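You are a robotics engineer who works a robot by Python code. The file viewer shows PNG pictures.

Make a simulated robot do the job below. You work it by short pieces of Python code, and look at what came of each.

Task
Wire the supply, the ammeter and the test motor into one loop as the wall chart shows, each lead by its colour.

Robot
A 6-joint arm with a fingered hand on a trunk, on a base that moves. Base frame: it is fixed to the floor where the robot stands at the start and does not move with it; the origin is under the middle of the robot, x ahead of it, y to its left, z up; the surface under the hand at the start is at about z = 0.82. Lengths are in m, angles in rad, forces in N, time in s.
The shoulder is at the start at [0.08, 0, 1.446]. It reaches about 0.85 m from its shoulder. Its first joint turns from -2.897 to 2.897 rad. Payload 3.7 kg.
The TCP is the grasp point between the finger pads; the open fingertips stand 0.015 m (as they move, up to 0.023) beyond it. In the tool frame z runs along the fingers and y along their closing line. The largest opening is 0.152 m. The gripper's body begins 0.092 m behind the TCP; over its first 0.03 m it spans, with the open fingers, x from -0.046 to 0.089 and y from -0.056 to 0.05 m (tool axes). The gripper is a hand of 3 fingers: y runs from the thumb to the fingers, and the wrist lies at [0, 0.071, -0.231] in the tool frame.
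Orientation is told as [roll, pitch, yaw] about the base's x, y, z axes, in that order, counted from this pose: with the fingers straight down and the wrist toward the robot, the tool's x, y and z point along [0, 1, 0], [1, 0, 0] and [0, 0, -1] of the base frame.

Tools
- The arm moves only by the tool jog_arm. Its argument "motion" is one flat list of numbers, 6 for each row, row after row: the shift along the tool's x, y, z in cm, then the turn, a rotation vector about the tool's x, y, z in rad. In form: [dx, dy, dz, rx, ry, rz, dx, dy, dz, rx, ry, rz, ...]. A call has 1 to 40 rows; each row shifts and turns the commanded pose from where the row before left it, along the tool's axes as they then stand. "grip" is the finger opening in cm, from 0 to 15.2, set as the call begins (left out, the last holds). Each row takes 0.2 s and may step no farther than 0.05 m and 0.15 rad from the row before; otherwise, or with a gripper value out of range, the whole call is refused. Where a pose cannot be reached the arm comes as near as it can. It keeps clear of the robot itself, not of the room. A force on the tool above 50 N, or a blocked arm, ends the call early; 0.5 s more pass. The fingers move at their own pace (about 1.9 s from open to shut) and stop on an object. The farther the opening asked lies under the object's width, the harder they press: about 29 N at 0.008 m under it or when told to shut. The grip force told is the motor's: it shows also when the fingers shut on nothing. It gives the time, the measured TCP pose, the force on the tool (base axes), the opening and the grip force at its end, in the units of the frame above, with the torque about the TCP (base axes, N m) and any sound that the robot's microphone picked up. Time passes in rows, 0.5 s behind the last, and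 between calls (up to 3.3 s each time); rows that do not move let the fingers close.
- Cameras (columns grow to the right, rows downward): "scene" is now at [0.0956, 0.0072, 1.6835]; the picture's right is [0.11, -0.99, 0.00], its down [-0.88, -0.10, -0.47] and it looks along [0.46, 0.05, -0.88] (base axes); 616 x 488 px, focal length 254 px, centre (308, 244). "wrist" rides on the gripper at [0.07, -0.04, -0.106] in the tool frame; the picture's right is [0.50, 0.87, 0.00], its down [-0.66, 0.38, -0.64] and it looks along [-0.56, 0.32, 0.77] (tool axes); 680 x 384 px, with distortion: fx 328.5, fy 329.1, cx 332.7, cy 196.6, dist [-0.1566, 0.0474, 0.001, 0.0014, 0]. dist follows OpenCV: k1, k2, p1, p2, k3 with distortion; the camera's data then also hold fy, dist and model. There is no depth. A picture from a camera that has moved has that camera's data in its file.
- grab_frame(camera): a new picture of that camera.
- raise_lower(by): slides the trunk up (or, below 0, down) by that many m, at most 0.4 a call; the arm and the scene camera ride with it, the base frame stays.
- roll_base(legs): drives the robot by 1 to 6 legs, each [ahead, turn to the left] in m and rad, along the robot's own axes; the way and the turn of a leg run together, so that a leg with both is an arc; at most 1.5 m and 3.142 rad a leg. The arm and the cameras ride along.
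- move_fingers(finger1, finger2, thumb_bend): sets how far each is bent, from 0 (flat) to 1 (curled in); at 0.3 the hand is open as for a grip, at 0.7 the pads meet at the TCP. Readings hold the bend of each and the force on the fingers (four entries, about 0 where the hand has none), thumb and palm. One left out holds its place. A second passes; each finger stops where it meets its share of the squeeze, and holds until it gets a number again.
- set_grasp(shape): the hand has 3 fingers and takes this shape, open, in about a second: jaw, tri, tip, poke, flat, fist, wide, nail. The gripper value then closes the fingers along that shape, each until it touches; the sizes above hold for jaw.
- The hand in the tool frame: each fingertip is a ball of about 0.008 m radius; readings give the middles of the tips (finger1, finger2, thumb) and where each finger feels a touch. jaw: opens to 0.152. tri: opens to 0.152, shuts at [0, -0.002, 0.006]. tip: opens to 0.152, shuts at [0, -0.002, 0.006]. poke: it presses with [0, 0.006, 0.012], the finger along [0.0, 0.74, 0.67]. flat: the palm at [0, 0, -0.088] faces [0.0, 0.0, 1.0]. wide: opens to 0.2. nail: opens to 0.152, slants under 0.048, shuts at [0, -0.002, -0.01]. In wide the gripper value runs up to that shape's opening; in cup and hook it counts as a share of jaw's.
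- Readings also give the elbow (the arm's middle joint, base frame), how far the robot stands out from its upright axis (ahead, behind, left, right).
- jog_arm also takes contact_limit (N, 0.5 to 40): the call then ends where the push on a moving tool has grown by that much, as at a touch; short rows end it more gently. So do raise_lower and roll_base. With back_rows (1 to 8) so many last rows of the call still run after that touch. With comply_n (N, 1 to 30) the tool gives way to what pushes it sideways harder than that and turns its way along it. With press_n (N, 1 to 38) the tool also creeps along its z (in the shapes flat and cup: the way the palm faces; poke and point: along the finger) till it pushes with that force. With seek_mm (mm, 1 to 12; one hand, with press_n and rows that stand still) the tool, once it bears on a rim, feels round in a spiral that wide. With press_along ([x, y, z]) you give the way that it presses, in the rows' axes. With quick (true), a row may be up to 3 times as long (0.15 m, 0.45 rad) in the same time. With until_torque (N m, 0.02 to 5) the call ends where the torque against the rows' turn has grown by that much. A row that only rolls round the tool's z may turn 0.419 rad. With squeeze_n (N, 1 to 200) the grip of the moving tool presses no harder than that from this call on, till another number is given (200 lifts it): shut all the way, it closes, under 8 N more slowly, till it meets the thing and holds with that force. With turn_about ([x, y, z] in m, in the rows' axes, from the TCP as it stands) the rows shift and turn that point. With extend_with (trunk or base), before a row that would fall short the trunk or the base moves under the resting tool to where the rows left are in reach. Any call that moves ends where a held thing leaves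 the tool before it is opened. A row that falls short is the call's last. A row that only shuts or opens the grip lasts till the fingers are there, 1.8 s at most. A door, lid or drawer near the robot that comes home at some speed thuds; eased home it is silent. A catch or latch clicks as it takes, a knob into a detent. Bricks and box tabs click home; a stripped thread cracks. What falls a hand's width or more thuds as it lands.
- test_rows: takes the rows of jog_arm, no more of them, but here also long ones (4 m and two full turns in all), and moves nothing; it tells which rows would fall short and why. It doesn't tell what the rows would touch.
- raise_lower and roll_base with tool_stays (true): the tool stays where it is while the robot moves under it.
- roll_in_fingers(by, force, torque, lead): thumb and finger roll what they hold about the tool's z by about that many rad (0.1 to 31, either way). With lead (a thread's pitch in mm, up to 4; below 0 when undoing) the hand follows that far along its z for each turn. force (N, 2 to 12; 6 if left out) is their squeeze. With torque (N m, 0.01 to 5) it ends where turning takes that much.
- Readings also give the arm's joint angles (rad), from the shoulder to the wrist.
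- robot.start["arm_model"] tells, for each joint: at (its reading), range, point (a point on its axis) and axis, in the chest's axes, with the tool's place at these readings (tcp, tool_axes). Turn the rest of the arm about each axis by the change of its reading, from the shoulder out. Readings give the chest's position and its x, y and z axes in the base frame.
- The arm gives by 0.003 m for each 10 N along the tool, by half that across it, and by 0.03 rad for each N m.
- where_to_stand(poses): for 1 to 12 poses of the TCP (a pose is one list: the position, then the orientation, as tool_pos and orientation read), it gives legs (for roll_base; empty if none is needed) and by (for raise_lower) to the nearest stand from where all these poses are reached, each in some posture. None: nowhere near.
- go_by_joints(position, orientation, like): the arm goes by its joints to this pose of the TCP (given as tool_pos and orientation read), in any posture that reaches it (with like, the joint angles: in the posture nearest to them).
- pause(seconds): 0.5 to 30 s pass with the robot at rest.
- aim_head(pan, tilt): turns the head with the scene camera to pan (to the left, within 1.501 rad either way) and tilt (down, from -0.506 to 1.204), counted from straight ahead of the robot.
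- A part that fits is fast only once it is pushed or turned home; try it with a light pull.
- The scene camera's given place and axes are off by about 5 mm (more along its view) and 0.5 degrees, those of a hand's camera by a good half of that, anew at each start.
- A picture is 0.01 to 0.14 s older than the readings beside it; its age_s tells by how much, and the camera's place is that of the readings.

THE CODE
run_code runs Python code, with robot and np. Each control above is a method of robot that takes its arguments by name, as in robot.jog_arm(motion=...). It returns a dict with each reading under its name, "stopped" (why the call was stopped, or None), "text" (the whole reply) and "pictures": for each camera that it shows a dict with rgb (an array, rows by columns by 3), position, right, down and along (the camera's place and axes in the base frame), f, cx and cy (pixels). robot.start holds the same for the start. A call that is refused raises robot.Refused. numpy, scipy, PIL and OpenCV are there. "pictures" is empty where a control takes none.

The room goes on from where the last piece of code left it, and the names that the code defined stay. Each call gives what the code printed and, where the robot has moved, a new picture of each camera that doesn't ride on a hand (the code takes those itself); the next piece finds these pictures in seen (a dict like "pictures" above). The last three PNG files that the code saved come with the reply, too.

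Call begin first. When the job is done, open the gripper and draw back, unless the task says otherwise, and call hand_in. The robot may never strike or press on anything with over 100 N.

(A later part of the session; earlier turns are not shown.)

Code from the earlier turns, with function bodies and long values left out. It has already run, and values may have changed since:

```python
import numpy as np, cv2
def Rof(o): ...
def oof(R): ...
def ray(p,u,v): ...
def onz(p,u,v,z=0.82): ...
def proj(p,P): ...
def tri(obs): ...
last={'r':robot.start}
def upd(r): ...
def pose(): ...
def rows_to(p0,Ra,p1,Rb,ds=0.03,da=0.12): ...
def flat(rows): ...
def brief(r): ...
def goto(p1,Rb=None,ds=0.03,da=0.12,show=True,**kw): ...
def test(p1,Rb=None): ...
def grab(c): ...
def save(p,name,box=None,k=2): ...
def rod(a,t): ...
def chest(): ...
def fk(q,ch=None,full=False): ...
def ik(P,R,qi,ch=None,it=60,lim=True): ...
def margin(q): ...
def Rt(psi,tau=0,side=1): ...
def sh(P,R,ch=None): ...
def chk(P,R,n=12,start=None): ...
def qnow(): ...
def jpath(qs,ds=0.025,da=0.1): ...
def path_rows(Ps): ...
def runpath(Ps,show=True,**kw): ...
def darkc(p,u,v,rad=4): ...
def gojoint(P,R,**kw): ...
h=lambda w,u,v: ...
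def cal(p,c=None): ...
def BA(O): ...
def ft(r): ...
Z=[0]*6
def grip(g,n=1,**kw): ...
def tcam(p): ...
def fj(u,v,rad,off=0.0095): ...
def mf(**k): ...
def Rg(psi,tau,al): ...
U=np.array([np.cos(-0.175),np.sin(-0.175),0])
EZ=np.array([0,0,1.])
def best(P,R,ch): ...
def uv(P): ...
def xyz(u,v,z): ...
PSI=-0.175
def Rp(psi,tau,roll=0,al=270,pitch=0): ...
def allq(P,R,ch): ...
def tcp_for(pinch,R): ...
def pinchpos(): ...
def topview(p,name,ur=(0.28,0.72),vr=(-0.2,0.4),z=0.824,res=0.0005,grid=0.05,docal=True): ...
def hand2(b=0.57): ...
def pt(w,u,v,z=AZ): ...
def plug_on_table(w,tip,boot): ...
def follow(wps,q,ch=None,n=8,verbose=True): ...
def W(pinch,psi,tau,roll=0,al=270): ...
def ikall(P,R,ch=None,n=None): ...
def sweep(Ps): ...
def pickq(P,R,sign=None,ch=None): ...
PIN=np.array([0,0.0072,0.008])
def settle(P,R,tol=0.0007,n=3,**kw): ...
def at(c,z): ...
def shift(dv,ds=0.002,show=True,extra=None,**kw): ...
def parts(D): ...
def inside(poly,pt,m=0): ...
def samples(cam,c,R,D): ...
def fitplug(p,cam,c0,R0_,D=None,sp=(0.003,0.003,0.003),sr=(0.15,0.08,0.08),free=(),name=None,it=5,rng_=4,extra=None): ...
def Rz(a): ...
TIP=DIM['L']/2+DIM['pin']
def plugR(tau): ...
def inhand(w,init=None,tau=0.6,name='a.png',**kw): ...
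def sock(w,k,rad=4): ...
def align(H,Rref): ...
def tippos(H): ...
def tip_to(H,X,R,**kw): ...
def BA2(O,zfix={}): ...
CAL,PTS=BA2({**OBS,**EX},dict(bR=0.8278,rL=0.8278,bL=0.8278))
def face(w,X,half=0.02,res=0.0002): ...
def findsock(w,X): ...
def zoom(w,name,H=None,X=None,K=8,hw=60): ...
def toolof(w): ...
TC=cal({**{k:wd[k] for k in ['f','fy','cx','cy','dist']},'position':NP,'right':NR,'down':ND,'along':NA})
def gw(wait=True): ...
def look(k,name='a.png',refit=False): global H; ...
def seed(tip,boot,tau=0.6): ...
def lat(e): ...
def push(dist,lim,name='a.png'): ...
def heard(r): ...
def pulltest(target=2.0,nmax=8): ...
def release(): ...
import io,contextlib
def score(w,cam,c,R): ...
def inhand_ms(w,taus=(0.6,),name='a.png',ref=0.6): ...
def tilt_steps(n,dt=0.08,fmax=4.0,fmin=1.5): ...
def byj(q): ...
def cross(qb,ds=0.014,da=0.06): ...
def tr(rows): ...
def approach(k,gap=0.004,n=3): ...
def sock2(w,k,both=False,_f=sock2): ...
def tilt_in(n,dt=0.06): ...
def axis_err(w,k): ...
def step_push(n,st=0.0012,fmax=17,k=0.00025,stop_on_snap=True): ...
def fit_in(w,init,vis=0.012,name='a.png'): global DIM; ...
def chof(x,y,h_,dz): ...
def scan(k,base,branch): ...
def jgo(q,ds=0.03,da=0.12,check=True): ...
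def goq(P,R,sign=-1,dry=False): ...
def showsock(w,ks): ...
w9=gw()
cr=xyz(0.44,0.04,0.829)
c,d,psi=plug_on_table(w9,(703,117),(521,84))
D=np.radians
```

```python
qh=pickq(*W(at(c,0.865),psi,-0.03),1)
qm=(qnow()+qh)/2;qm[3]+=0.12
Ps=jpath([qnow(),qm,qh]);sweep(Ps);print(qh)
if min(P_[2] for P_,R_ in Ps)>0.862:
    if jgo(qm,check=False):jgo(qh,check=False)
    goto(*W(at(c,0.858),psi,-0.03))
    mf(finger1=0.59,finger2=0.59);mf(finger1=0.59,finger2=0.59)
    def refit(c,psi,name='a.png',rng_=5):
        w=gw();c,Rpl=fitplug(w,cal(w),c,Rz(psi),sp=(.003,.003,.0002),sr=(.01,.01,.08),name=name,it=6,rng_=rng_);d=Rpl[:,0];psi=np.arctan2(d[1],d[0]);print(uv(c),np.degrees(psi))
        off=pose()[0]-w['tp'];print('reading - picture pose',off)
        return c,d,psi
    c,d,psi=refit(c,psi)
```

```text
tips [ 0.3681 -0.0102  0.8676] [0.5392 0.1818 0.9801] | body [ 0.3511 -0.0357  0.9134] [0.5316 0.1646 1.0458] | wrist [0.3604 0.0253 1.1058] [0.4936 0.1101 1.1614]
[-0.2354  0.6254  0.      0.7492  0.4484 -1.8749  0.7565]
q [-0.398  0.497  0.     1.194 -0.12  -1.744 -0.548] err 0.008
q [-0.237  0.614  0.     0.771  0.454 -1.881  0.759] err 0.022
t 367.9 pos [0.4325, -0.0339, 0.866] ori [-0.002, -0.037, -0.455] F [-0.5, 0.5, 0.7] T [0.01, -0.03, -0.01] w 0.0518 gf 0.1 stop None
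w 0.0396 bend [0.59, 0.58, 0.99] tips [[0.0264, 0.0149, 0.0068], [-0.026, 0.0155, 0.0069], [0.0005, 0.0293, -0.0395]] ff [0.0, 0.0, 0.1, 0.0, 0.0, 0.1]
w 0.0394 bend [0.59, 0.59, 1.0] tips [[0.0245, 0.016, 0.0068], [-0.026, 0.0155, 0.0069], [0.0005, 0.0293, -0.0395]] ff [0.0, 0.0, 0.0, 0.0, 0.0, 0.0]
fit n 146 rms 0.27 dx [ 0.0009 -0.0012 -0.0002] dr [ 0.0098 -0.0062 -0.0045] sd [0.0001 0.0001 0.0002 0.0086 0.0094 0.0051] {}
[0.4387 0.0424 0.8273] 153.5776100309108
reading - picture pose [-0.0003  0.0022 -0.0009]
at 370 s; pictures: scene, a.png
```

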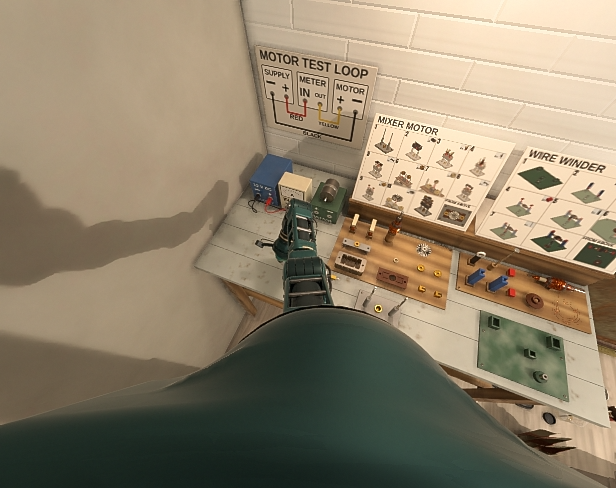

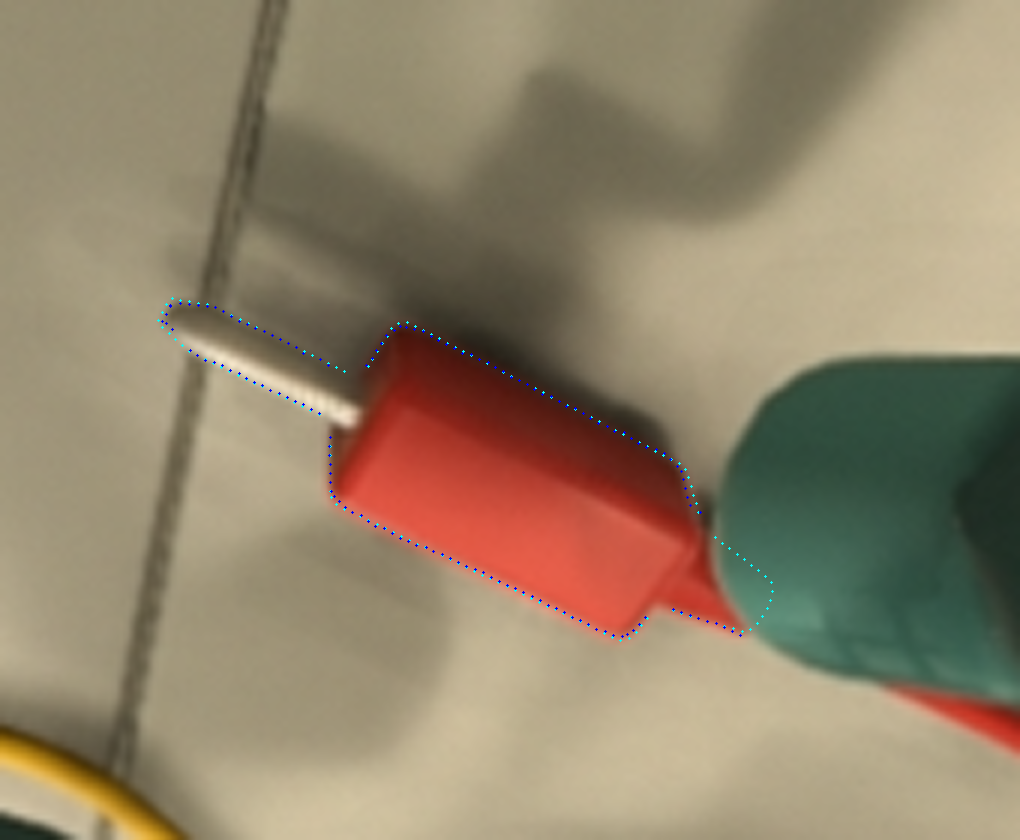

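```python
def pinch(c,d,psi,tau,back=0.0):
    r=goto(*W(at(c-back*d,0.8283),psi,tau),ds=0.002,contact_limit=2);print(uv(pinchpos()))
    mf(finger1=0.64,finger2=0.64)
    r=mf(finger1=0.73,finger2=0.73);print(r.get('touch'));return min(r['finger forces'][:2])>5
if pinch(c,d,psi,-0.03):
    r=shift([0,0,0.013],ds=0.004);ft(r)
    wps=[pose(),W(xyz(0.37,0.13,0.843),D(140),-0.1),W(xyz(0.355,0.135,0.843),D(190),-0.2),W(xyz(0.365,0.12,0.843),D(250),-0.15),W(xyz(0.40,0.10,0.845),D(300),-0.03),W(xyz(0.44,0.11,0.845),D(335),-0.03)]
    m,qs=follow(wps,qnow())
    if m>0:
        for w_ in wps[1:]:
            r=goto(*w_,ds=0.012,da=0.08)
            if 'out of reach' in r['text']:print(r['text']);break
    ft(r);w=gw();save(w,'a.png')
    s=grab('scene');save(s,'b.png',(160,130,440,350),5)
```

```text
t 373.6 pos [0.4334, -0.0326, 0.8395] ori [-0.001, -0.025, -0.461] F [0.8, -0.9, 0.7] T [-0.01, 0.0, -0.02] w 0.0397 gf 0.1 stop None
[0.4396 0.0413 0.8317]
w 0.0375 bend [0.64, 0.64, 1.0] tips [[0.0172, 0.0102, 0.0063], [-0.0172, 0.01, 0.0073], [0.0005, 0.0293, -0.0395]] ff [0.0, 0.0, 0.0, 0.0, 0.1, 0.1]
w 0.0384 bend [0.66, 0.67, 1.0] tips [[0.012, 0.0079, 0.0074], [-0.0117, 0.0078, 0.0068], [0.0005, 0.0293, -0.0395]] ff [10.5, 10.5, 0.0, 0.1, 0.0, 0.1]
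[[0.0067, 0.0077, 0.0071], [-0.0066, 0.0069, 0.0065], None]
t 376.8 pos [0.431, -0.033, 0.8525] ori [-0.003, -0.025, -0.461] F [0.2, 0.5, -0.5] T [0.0, -0.01, 0.0] w 0.0396 gf 9.7 stop None
w 0.0396 bend [0.66, 0.67, 1.0] tips [[0.013, 0.0071, 0.0087], [-0.0117, 0.0078, 0.0068], [-0.0001, 0.029, -0.0408]] ff [9.9, 9.9, 0.0, 0.0, 0.1, 0.0]
  margins [0.23, 0.13, 0.07, 0.17, 0.53] maxstep 0.14 [[-0.2, 0.7, 0.6, 0.4, -1.8, 0.7], [-0.5, 0.5, 0.9, 0.6, -1.6, 1.2], [-0.6, 0.5, 1.0, 0.2, -1.9, 0.5], [-0.6, 0.5, 0.9, -0.3, -1.9, -0.6], [-0.6, 0.5, 0.9, -0.7, -1.5, -1.4], [-0.5, 0.5, 0.9, -0.6, -1.1, -1.9]]
t 379.2 pos [0.3825, 0.0693, 0.8493] ori [0.006, -0.1, -0.7] F [-0.2, 0.6, -0.3] T [0.02, 0.02, 0.01] w 0.0396 gf 10.0 stop None
t 381.8 pos [0.3661, 0.0697, 0.8498] ori [-0.007, -0.195, 0.178] F [0.6, 0.3, 0.3] T [0.01, 0.0, 0.03] w 0.0395 gf 9.9 stop None
t 385.0 pos [0.375, 0.0466, 0.8497] ori [0.0, -0.155, 1.214] F [-0.5, 0.8, 0.1] T [0.0, 0.01, -0.02] w 0.0395 gf 10.0 stop None
t 387.9 pos [0.4169, 0.0236, 0.8518] ori [-0.002, -0.028, 2.102] F [0.3, -0.6, 0.3] T [0.01, 0.0, -0.02] w 0.0395 gf 9.8 stop None
t 390.0 pos [0.4598, 0.0275, 0.8548] ori [0.002, -0.026, 2.708] F [0.5, -0.6, -0.8] T [0.01, -0.01, 0.01] w 0.0395 gf 9.7 stop None
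w 0.0395 bend [0.66, 0.67, 1.0] tips [[0.0127, 0.0064, 0.0078], [-0.0117, 0.0078, 0.0068], [0.0002, 0.0288, -0.0405]] ff [9.9, 10.0, 0.0, 0.0, 0.2, 0.1]
at 390 s; pictures: scene, a.png, b.png
```

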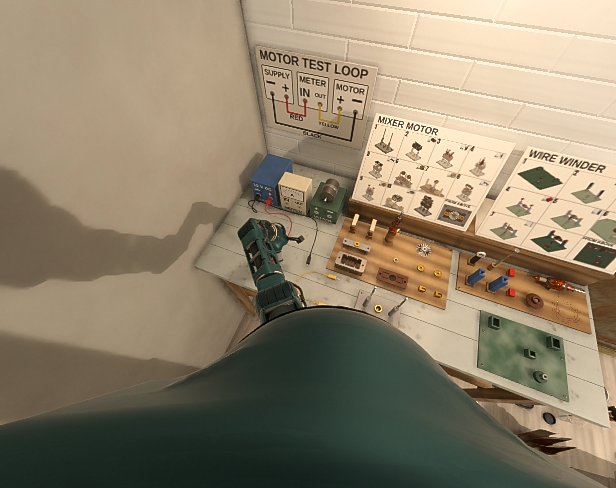

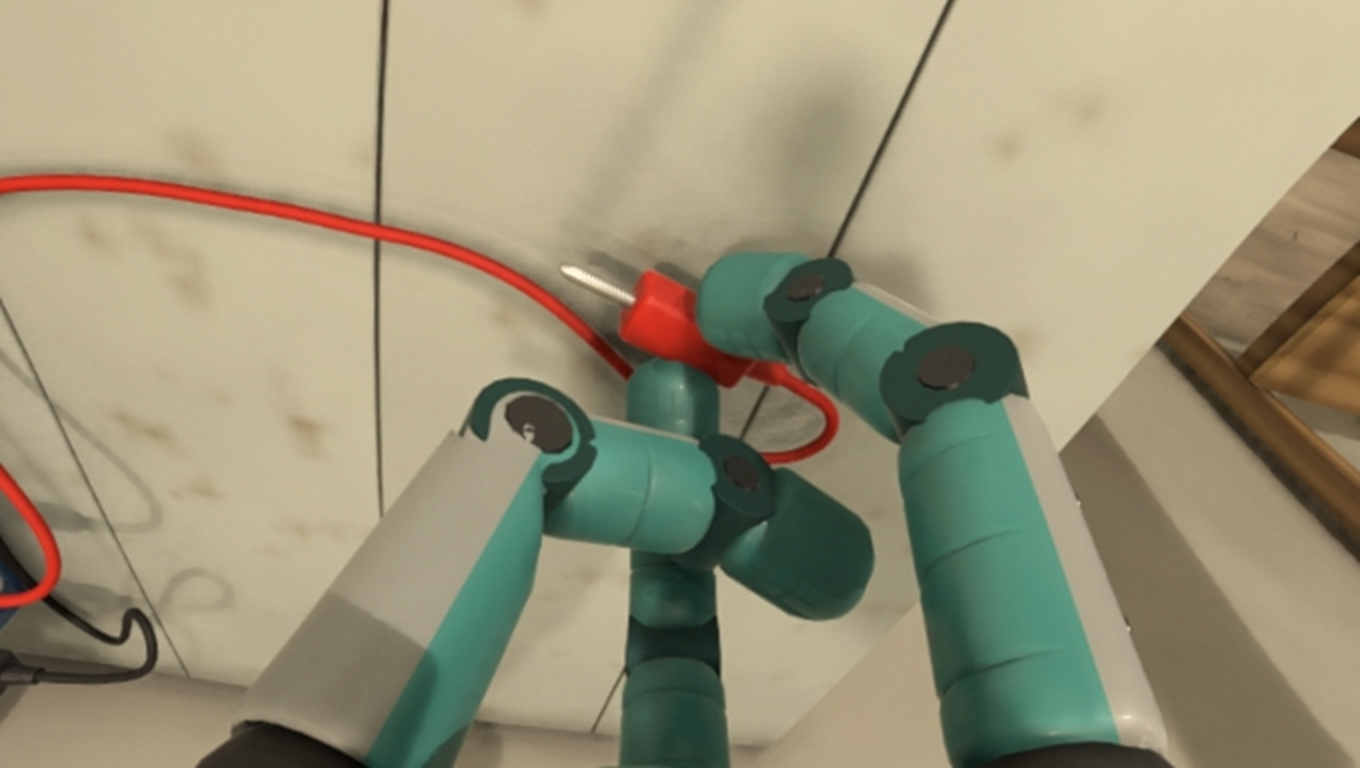

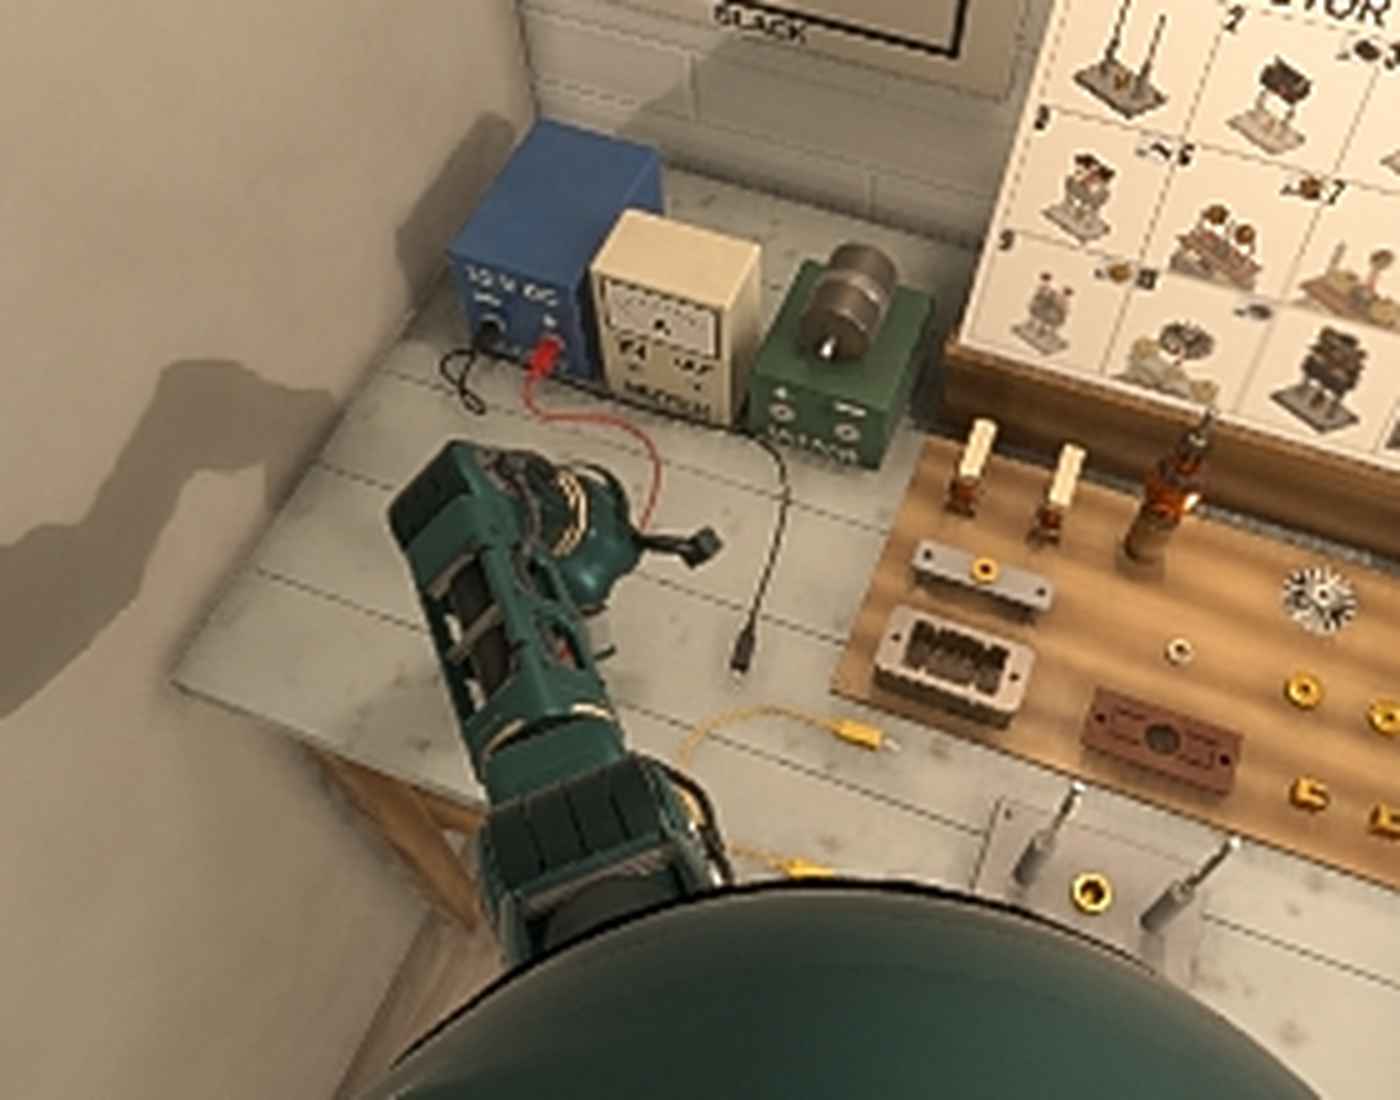

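```python
H=inhand_ms(w,(-0.05,0.03),name='a.png',ref=0.0);print(last['r'].get('touch'))
```

```text
scores [137, 131, 121, 118]
fit n 80 rms 0.4 dx [-0.0001 -0.0001 -0.0001] dr [ 0.0023 -0.0026  0.0004] sd [0.0002 0.0002 0.0007 0.0245 0.0248 0.0088] {}
centre [-0.0001 -0.0007  0.0086] tip [-0.0024 -0.0331  0.0083] rot vs nominal (roll,pitch down,yaw left) [ 0.2624 -0.0017  0.0717]
tau_rel -0.011 centre ahead of pinch [ 0.0079 -0.0002 -0.0007]
[[0.0072, 0.0071, 0.0077], [-0.0058, 0.0073, 0.0072], None]
at 390 s; pictures: a.png
```

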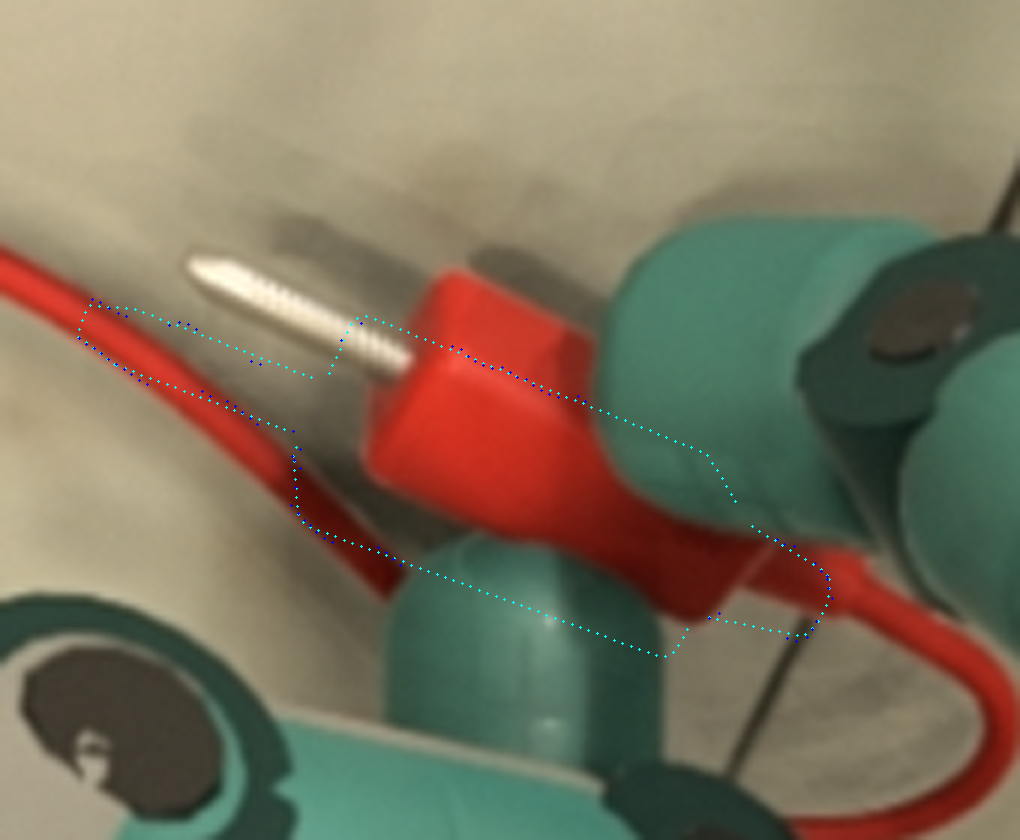

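```python
def inhand_ms(w,taus=(0.6,),name='a.png',ref=0.6,dzs=(-0.006,-0.0045,-0.003,-0.0015)):
    mx=np.array(last['r']['fingertips'])[:2,0].mean();cand=[]
    for tau in taus:
      for yaw in (-0.06,0,0.06):
        for dx in np.arange(-0.001,0.0081,0.001):
          for dz in dzs:
            Rr=plugR(tau)@Rz(yaw);c0=PIN+[mx,0,0]+Rr@[dx,0,dz];cand.append((score(w,TC,c0,Rr),c0,Rr))
    cand.sort(key=lambda x:-x[0]);res=[]
    for s_,c0,Rr in cand[:5]:
        with contextlib.redirect_stdout(io.StringIO()):h_=inhand(w,(c0,Rr),name=None,it=4,rng_=3)
        res.append((score(w,TC,*h_),h_))
    res.sort(key=lambda x:-x[0]);print('scores',[round(x[0]) for x in res])
    h_=inhand(w,res[0][1],tau=ref,name=name,it=2,rng_=1.5)
    print('tau_rel',round(float(np.arcsin(h_[1][2,0])),3),'centre ahead of pinch',h_[1].T@(h_[0]-PIN-[mx,0,0]));return h_
H=inhand(w,seed((562,269),(783,374),tau=0.0),tau=0.0,it=5,rng_=3,name='a.png');print(H[1].T@(H[0]-PIN))
```

```text
fit n 115 rms 0.35 dx [ 0.0003  0.0014 -0.0019] dr [-0.0602  0.0378  0.0304] sd [0.0002 0.0003 0.0005 0.0368 0.0178 0.0113] {}
centre [0.0005 0.0043 0.0158] tip [ 0.0001 -0.0281  0.0157] rot vs nominal (roll,pitch down,yaw left) [-0.0605 -0.0026  0.0107]
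[ 0.0029 -0.     -0.0078]
at 390 s; pictures: a.png
```

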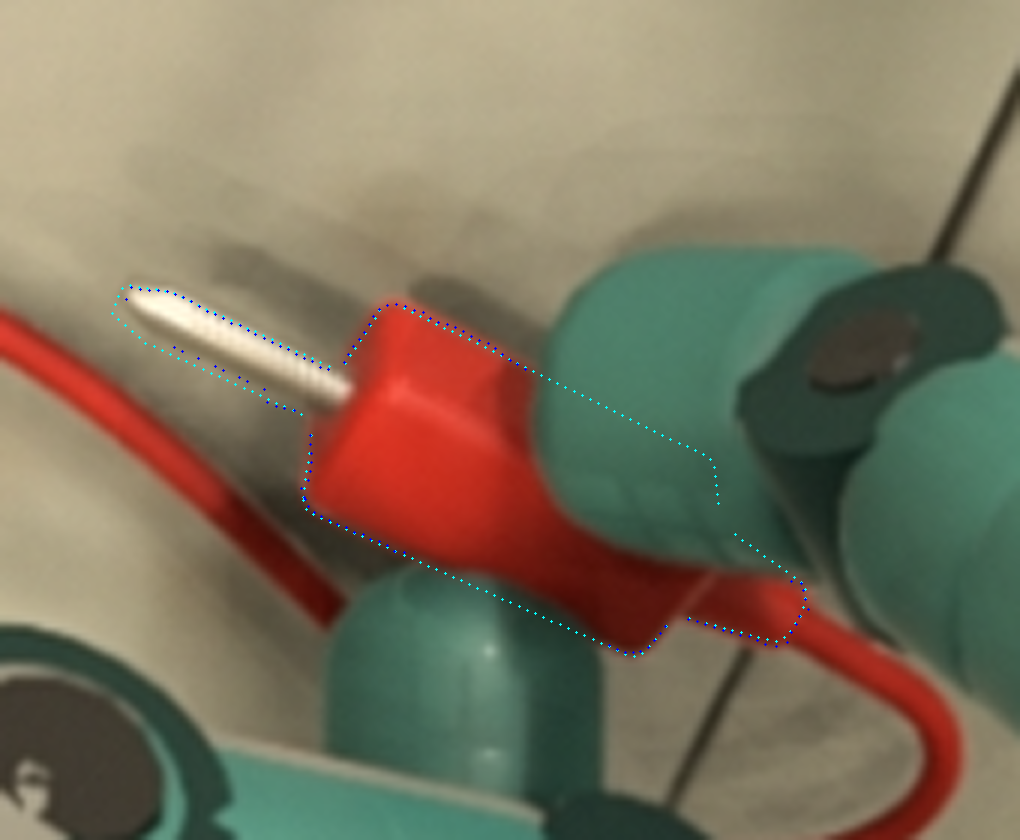

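```python
r=goto(*W(xyz(0.45,0.10,0.838),D(340),0.0),ds=0.005,contact_limit=2)
r=shift([0,0,-0.010],ds=0.001,contact_limit=2,extra=[Z,Z,Z]);print(uv(pinchpos()),r.get('mean force'))
r=upd(robot.jog_arm(motion=Z*5,squeeze_n=6));ft(r)
r=mf(finger1=0.73,finger2=0.73)
for i in range(5):
    r=shift([0,0,-0.001],extra=[Z,Z,Z],show=False);print(uv(pinchpos()),r['mean force'],r['finger forces'][:2],r.get('touch'))
    if r['mean force'][2]>7:break
w=gw();save(w,'a.png',(250,90,450,250),6)
```

```text
t 391.8 pos [0.4674, 0.0188, 0.8435] ori [0.002, -0.01, 2.792] F [0.0, -0.3, 0.1] T [-0.02, -0.01, 0.02] w 0.0393 gf 10.1 stop None
t 393.6 pos [0.4665, 0.0187, 0.8414] ori [0.002, -0.01, 2.792] F [0.3, 0.2, 0.7] T [0.05, 0.04, 0.01] w 0.0394 gf 10.4 stop stopped in row 7: the force on the tool changed by as much as was asked; the commanded pose now lies on the row's line, as far along as the tool got
[0.4489 0.1009 0.8335] None
w 0.0404 bend [0.66, 0.66, 1.0] tips [[0.0126, 0.0074, 0.0082], [-0.012, 0.0071, 0.008], [-0.0009, 0.0277, -0.0419]] ff [4.7, 4.5, 0.1, 0.0, 0.0, 0.1]
w 0.0403 bend [0.66, 0.66, 1.0] tips [[0.0126, 0.0074, 0.0082], [-0.012, 0.0071, 0.008], [-0.0009, 0.0277, -0.0419]] ff [4.7, 4.6, 0.1, 0.0, 0.0, 0.0]
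[0.4492 0.1008 0.8336] [0.24, -0.4, 2.41] [4.7, 4.7] [[0.0064, 0.0065, 0.0081], [-0.0058, 0.0078, 0.0082], None]
[0.4491 0.1009 0.8332] [0.42, -0.58, 4.32] [5.1, 5.0] [[0.0068, 0.0067, 0.0084], [-0.0058, 0.0069, 0.0071], None]
[0.4484 0.1009 0.8312] [0.63, -0.35, 5.56] [5.7, 5.3] [[0.0065, 0.0068, 0.009], [-0.0056, 0.0077, 0.0064], None]
[0.4496 0.1007 0.8307] [0.94, -0.74, 6.62] [6.0, 5.7] [[0.0067, 0.0065, 0.0088], [-0.0061, 0.0066, 0.0072], None]
[0.4487 0.101  0.8299] [0.79, -0.54, 6.92] [6.0, 5.8] [[0.0074, 0.007, 0.0079], [-0.0062, 0.0068, 0.0069], None]
at 401 s; pictures: scene, a.png
```

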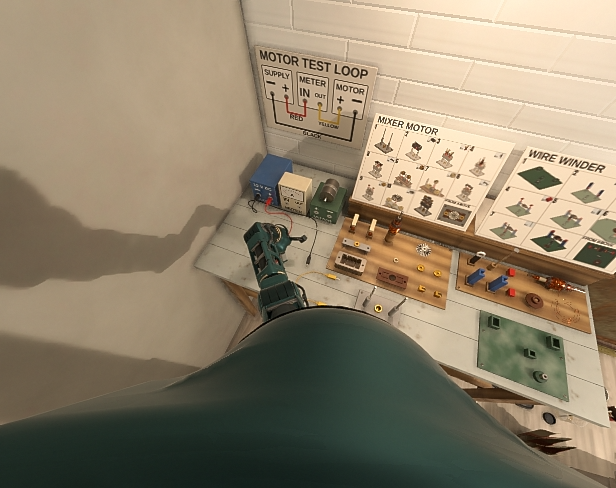

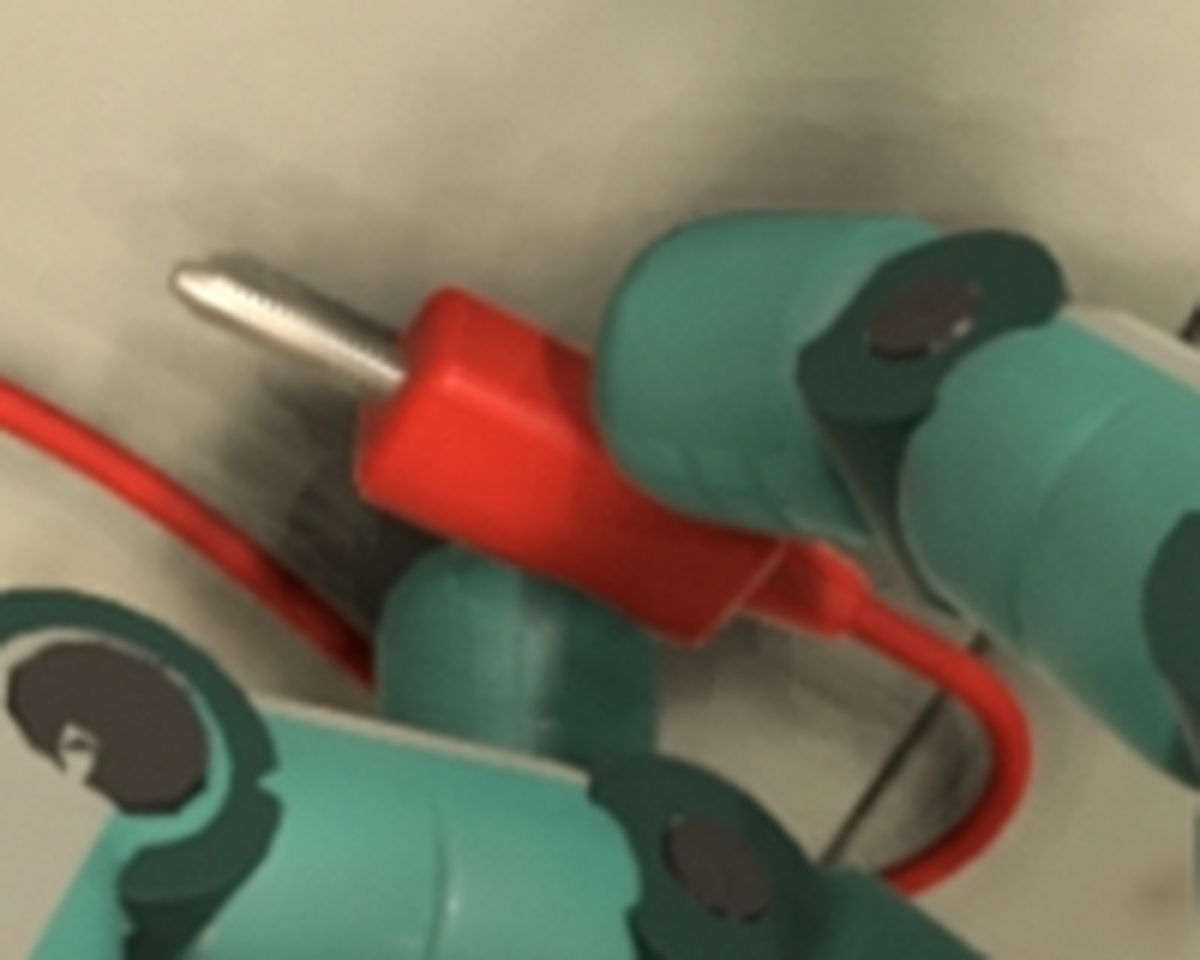

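```python
p_=pinchpos();m,qs=follow([pose(),W(p_,D(340),0.88)],qnow(),n=12)
if m>0:
    r=upd(robot.jog_arm(motion=Z*5,squeeze_n=4));ft(r)
    tilt_steps(10,dt=0.085,fmax=4.5,fmin=3)
    w=gw();H=inhand_ms(w,(0.55,0.65,0.75),name='a.png')
```

```text
margins [-0.02] maxstep 0.24 [[-0.5, 0.5, 0.9, -0.6, -1.0, -2.0], [-0.9, 0.4, 0.5, -1.8, -1.3, -0.8]]
at 401 s; pictures: none, as the robot has not moved
```

```python
ch=(chest()[0]+[0,0,-0.07],chest()[1]);q,e=ik(*pose(),qnow(),ch);m,qs=follow([pose(),W(p_,D(340),0.88)],q,ch,n=12)
if m>0:
    shift([0,0,0.006],extra=[Z,Z])
    r=upd(robot.raise_lower(by=-0.07,tool_stays=True));brief(r)
    r=shift([0,0,-0.009],ds=0.001,contact_limit=3,extra=[Z,Z,Z]);print(uv(pinchpos()))
    r=upd(robot.jog_arm(motion=Z*5,squeeze_n=4));ft(r)
    tilt_steps(10,dt=0.085,fmax=4.5,fmin=3)
    w=gw();H=inhand_ms(w,(0.55,0.65,0.75),name='a.png')
```

```text
margins [0.71] maxstep 0.1 [[-0.5, 0.4, 1.2, -0.6, -1.2, -2.2], [-0.9, 0.3, 0.9, -1.7, -1.3, -1.2]]
t 402.2 pos [0.4666, 0.0188, 0.8409] ori [0.002, -0.011, 2.793] F [0.6, 0.1, -0.7] T [0.02, 0.01, 0.0] w 0.04 gf 3.3 stop None
t 403.9 pos [0.4662, 0.0188, 0.8413] ori [0.002, -0.011, 2.793] F [-0.5, -0.2, 0.1] T [-0.04, 0.03, 0.01] w 0.0408 gf 3.0 stop None
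t 405.4 pos [0.4663, 0.0188, 0.8381] ori [0.002, -0.011, 2.793] F [-0.9, -0.6, 0.2] T [0.01, 0.01, -0.01] w 0.0404 gf 3.0 stop stopped in row 5: the force on the tool changed by as much as was asked; the commanded pose now lies on the row's line, as far along as the tool got
[0.4487 0.1009 0.8302]
w 0.0396 bend [0.65, 0.66, 0.98] tips [[0.0141, 0.0079, 0.0081], [-0.0125, 0.0072, 0.0076], [-0.0006, 0.029, -0.0408]] ff [2.4, 2.3, 0.0, 0.1, 0.1, 0.0]
tau 0.08 z 0.831 F [-0.38, 0.12, 0.87] [2.2, 2.3] None []
tau 0.16 z 0.8304 F [0.05, 0.14, 2.32] [3.2, 2.6] None []
tau 0.25 z 0.8303 F [0.15, -0.8, 3.11] [4.2, 2.3] None []
tau 0.33 z 0.83 F [0.34, 0.03, 2.67] [4.1, 2.4] None []
tau 0.42 z 0.8311 F [-0.74, -1.31, 3.03] [3.0, 1.5] stopped in row 4: the held thing left the tool; the commanded pose is now the measured one []
clock: 412.4
tool_pos: [0.464, 0.0223, 0.8413]
orientation: [0.005, 0.418, 2.795]
contact_force: [-0.8, 0.2, 2.0]
mean force: [-0.74, -1.31, 3.03]
wrist_torque: [-0.02, 0.03, 0.0]
grip_width: 0.0394
gripper_force: 2.2
shape: fingers
bend: [0.65, 0.66, 1.0]
finger forces: [3.0, 1.5, 0.0, 0.1, 0.0, 0.0]
fingertips: [[0.0135, 0.0079, 0.0074], [-0.0127, 0.0082, 0.0066], [0.0007, 0.0288, -0.0408]]
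touch: [[0.0086, 0.0107, 0.0123], [-0.0062, 0.0081, 0.0065], -]
joint angles: [-0.714, 0.279, 0.0, 1.283, -1.072, -1.15, -1.785]
elbow: [0.1255, -0.1031, 1.0603]
joints allow a turn about the tool's z of: [5.236, -0.873]
trunk travel left (down, up): [-0.739, 0.101]
robot x, y, heading: [-0.0524, -0.1928, 0.038]
stands out: [0.544, 0.268, 0.311, 0.304]
chest position: [-0.0486, -0.1927, 1.3797]
chest axes: [[0.9992, 0.039, 0.0001], [-0.039, 0.9992, -0.0001], [-0.0001, 0.0001, 1.0]]
head pan, tilt: [0.15, 1.049]
stopped in row 4: the held thing left the tool; the commanded pose is now the measured one
scores [237, 236, 235, 232, 231]
fit n 123 rms 0.33 dx [-0.  0. -0.] dr [-0.0132  0.0217  0.0113] sd [0.0001 0.0002 0.0004 0.0304 0.0164 0.0091] {}
centre [0.0008 0.0064 0.0133] tip [-0.0019 -0.0202  0.0317] rot vs nominal (roll,pitch down,yaw left) [-0.0045  0.0043  0.0848]
tau_rel 0.602 centre ahead of pinch [ 0.0037 -0.0007 -0.0039]
at 413 s; pictures: scene, a.png
```

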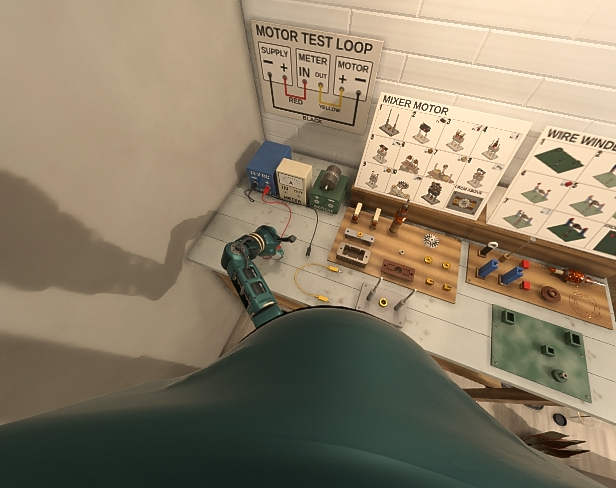

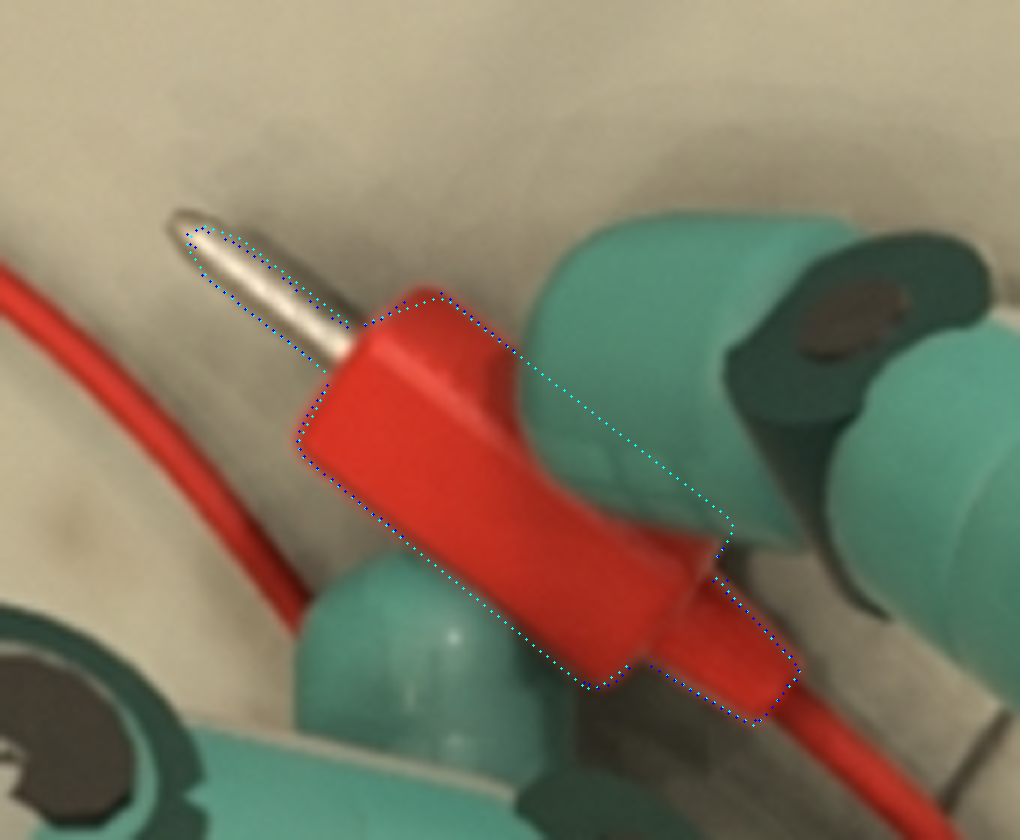

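```python
r=upd(robot.jog_arm(motion=Z*3,squeeze_n=5.5));ft(r)
r=mf(finger1=0.73,finger2=0.73)
r=upd(robot.jog_arm(motion=Z*3));print(r['mean force'])
tilt_steps(4,dt=0.085,fmax=3,fmin=1.5)
w=gw();H=inhand_ms(w,(0.55,0.65,0.75),name='a.png');print(last['r'].get('touch'))
```

```text
w 0.0398 bend [0.65, 0.66, 1.0] tips [[0.0135, 0.0079, 0.0074], [-0.0127, 0.0082, 0.0066], [0.0, 0.0293, -0.0395]] ff [3.8, 1.8, 0.0, 0.0, 0.1, 0.0]
w 0.0385 bend [0.65, 0.66, 1.0] tips [[0.0135, 0.0079, 0.0074], [-0.0117, 0.0078, 0.0068], [0.0, 0.0293, -0.0395]] ff [3.6, 1.9, 0.0, 0.0, 0.1, 0.0]
[0.67, 0.23, 1.61]
tau 0.51 z 0.8291 F [-0.24, 0.02, 1.04] [2.0, 1.6] None []
tau 0.59 z 0.8307 F [-0.08, 0.4, 1.54] [3.9, 2.1] None []
tau 0.67 z 0.8304 F [0.01, 0.16, 2.27] [2.7, 1.8] stopped in row 5: the held thing left the tool; the commanded pose is now the measured one []
clock: 420.2
tool_pos: [0.4606, 0.0213, 0.8411]
orientation: [0.007, 0.67, 2.793]
contact_force: [0.7, -0.7, 0.4]
mean force: [0.01, 0.16, 2.27]
wrist_torque: [-0.05, 0.02, 0.01]
grip_width: 0.0392
gripper_force: 2.3
shape: fingers
bend: [0.65, 0.67, 1.0]
finger forces: [2.7, 1.8, 0.1, 0.1, 0.0, 0.0]
fingertips: [[0.0159, 0.0085, 0.0072], [-0.0121, 0.0072, 0.0068], [0.0001, 0.0292, -0.0405]]
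touch: [[0.0089, 0.0085, 0.0094], [-0.0051, 0.0068, 0.0061], -]
joint angles: [-0.819, 0.251, 0.0, 1.147, -1.421, -1.187, -1.47]
elbow: [0.1094, -0.0986, 1.056]
joints allow a turn about the tool's z of: [5.061, -1.047]
trunk travel left (down, up): [-0.739, 0.101]
robot x, y, heading: [-0.0524, -0.1928, 0.038]
stands out: [0.534, 0.268, 0.319, 0.304]
chest position: [-0.0485, -0.1928, 1.3797]
chest axes: [[0.9992, 0.039, 0.0001], [-0.039, 0.9992, -0.0001], [-0.0001, 0.0001, 1.0]]
head pan, tilt: [0.15, 1.049]
stopped in row 5: the held thing left the tool; the commanded pose is now the measured one
scores [253, 251, 250, 247, 247]
fit n 132 rms 0.29 dx [-0.0001 -0.0001  0.0003] dr [0.0073 0.0116 0.0059] sd [0.0001 0.0002 0.0004 0.0213 0.0149 0.007 ] {}
centre [0.0025 0.0071 0.0121] tip [ 0.0032 -0.018   0.0326] rot vs nominal (roll,pitch down,yaw left) [ 0.0912  0.0841 -0.026 ]
tau_rel 0.685 centre ahead of pinch [ 0.0027 -0.0008 -0.0031]
[[0.0093, 0.01, 0.0109], [-0.0044, 0.0075, 0.0071], None]
at 421 s; pictures: scene, a.png
```

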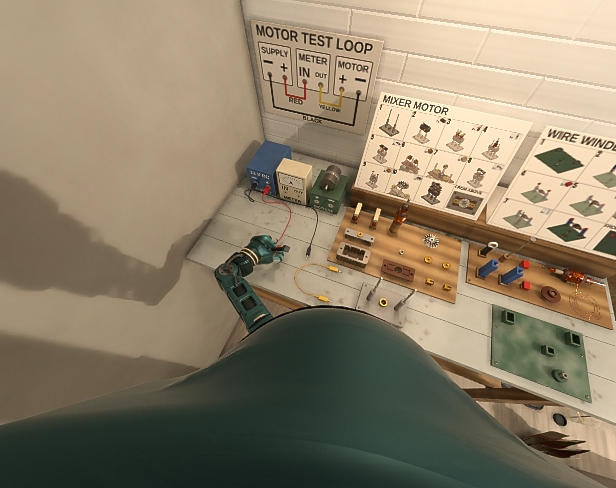

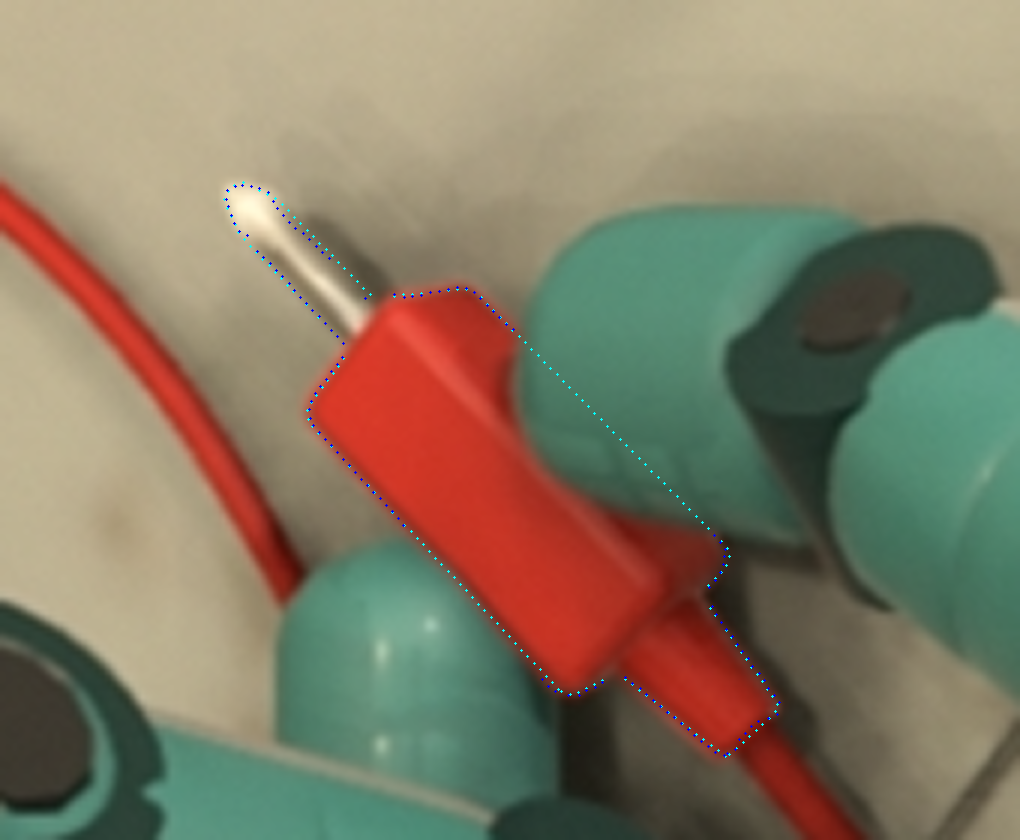

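```python
r=upd(robot.jog_arm(motion=Z*2,squeeze_n=200));ft(r)
r=mf(finger1=0.75,finger2=0.75);print(r.get('touch'),r['mean force'])
r=shift([0,0,0.035],ds=0.005);ft(r)
w=gw();H=inhand_ms(w,(0.6,0.68),name='a.png');print(last['r'].get('touch'))
```

```text
w 0.0388 bend [0.65, 0.67, 1.0] tips [[0.0159, 0.0085, 0.0072], [-0.0121, 0.0072, 0.0068], [0.0, 0.0289, -0.0403]] ff [2.7, 1.8, 0.0, 0.0, 0.0, 0.0]
w 0.0383 bend [0.66, 0.69, 1.0] tips [[0.014, 0.0083, 0.0067], [-0.0098, 0.0062, 0.0063], [0.0, 0.0289, -0.0403]] ff [11.4, 11.4, 0.1, 0.1, 0.0, 0.1]
[[0.0078, 0.007, 0.007], [-0.0048, 0.006, 0.0059], None] [-0.09, -0.11, 0.13]
t 424.7 pos [0.4611, 0.0215, 0.8765] ori [0.006, 0.669, 2.791] F [0.4, -0.7, 0.0] T [-0.01, 0.01, -0.02] w 0.0383 gf 11.4 stop None
w 0.0383 bend [0.66, 0.69, 1.0] tips [[0.014, 0.0083, 0.0067], [-0.0098, 0.0062, 0.0063], [0.0, 0.0289, -0.0403]] ff [11.3, 11.4, 0.0, 0.0, 0.0, 0.0]
scores [257, 256, 256, 255, 235]
fit n 130 rms 0.22 dx [-0. -0.  0.] dr [ 0.0042 -0.0019 -0.0007] sd [0.0001 0.0001 0.0004 0.0195 0.0155 0.0062] {}
centre [0.002  0.0064 0.0121] tip [ 0.004  -0.0203  0.0303] rot vs nominal (roll,pitch down,yaw left) [ 0.1429 -0.0073 -0.0599]
tau_rel 0.596 centre ahead of pinch [ 0.0029 -0.0002 -0.003 ]
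[[0.0085, 0.0071, 0.0065], [-0.0052, 0.0058, 0.0066], None]
at 425 s; pictures: scene, a.png
```

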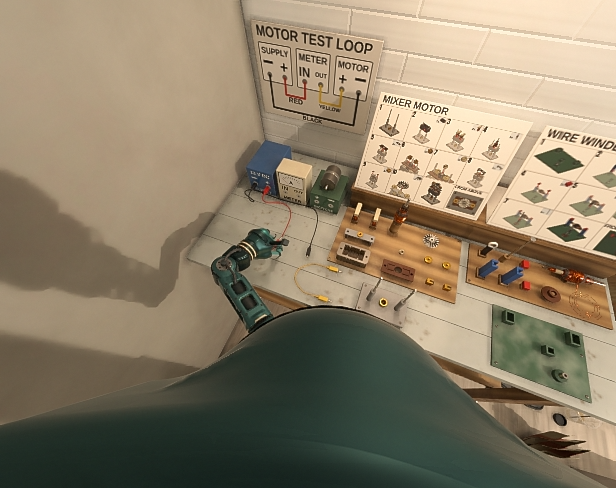

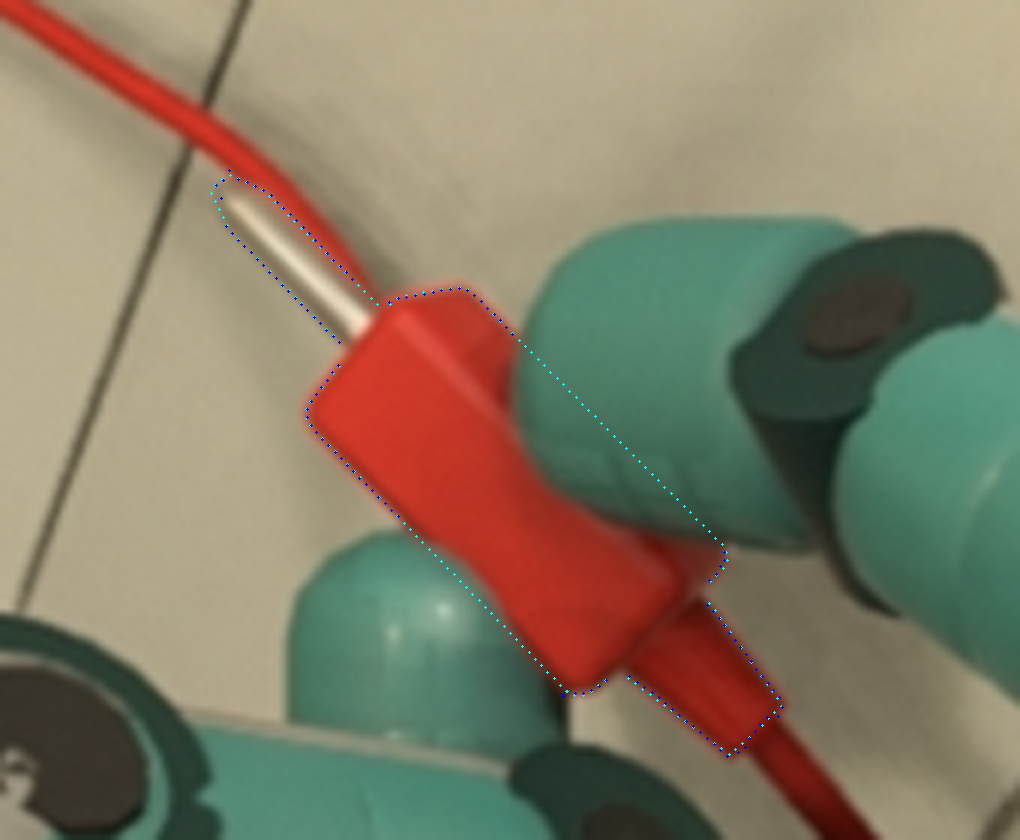

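```python
r=upd(robot.raise_lower(by=-0.07,tool_stays=True));brief(r)
RI=align(H,Rp(PSI,0.62))
P=PTS['IN']-0.03*U+0.001*EZ-RI@(H[0]+TIP*H[1][:,0]);m,_=follow([pose(),(P,RI),(P+0.05*U,RI)],qnow())
if m>0:
    goto(P,RI,ds=0.01,contact_limit=3)
    wc=gw();save(wc,'b.png')
    H=inhand_ms(wc,(0.6,0.68),name='a.png')
    X=sock2(wc,'IN')
```

```text
t 427.0 pos [0.4612, 0.0221, 0.8772] ori [0.005, 0.67, 2.793] F [-0.2, 0.8, 0.5] T [0.0, 0.0, 0.0] w 0.0383 gf 11.6 stop None
  margins [0.79, 0.53] maxstep 0.12 [[-0.8, 0.2, 1.6, -1.3, -1.3, -1.9], [-0.5, 0.6, 1.0, -1.1, -0.7, -1.9], [-0.5, 0.8, 0.6, -1.3, -0.6, -1.7]]
t 434.5 pos [0.6323, 0.0534, 0.8788] ori [0.0, 0.595, 3.03] F [-0.3, 0.2, -0.6] T [-0.02, -0.02, -0.01] w 0.0383 gf 11.5 stop None
scores [212, 212, 212, 212, 212]
fit n 113 rms 0.22 dx [-0. -0.  0.] dr [0.0022 0.0005 0.0002] sd [0.0001 0.0001 0.0003 0.0197 0.0134 0.0059] {}
centre [0.002  0.0064 0.0122] tip [ 0.0035 -0.02    0.0309] rot vs nominal (roll,pitch down,yaw left) [ 0.1373  0.0144 -0.0489]
tau_rel 0.617 centre ahead of pinch [ 0.003  -0.0001 -0.003 ]
IN px [[261.0, 81.6]] [0.98] [0.6759 0.1618 0.8649]
at 435 s; pictures: scene, b.png, a.png
```

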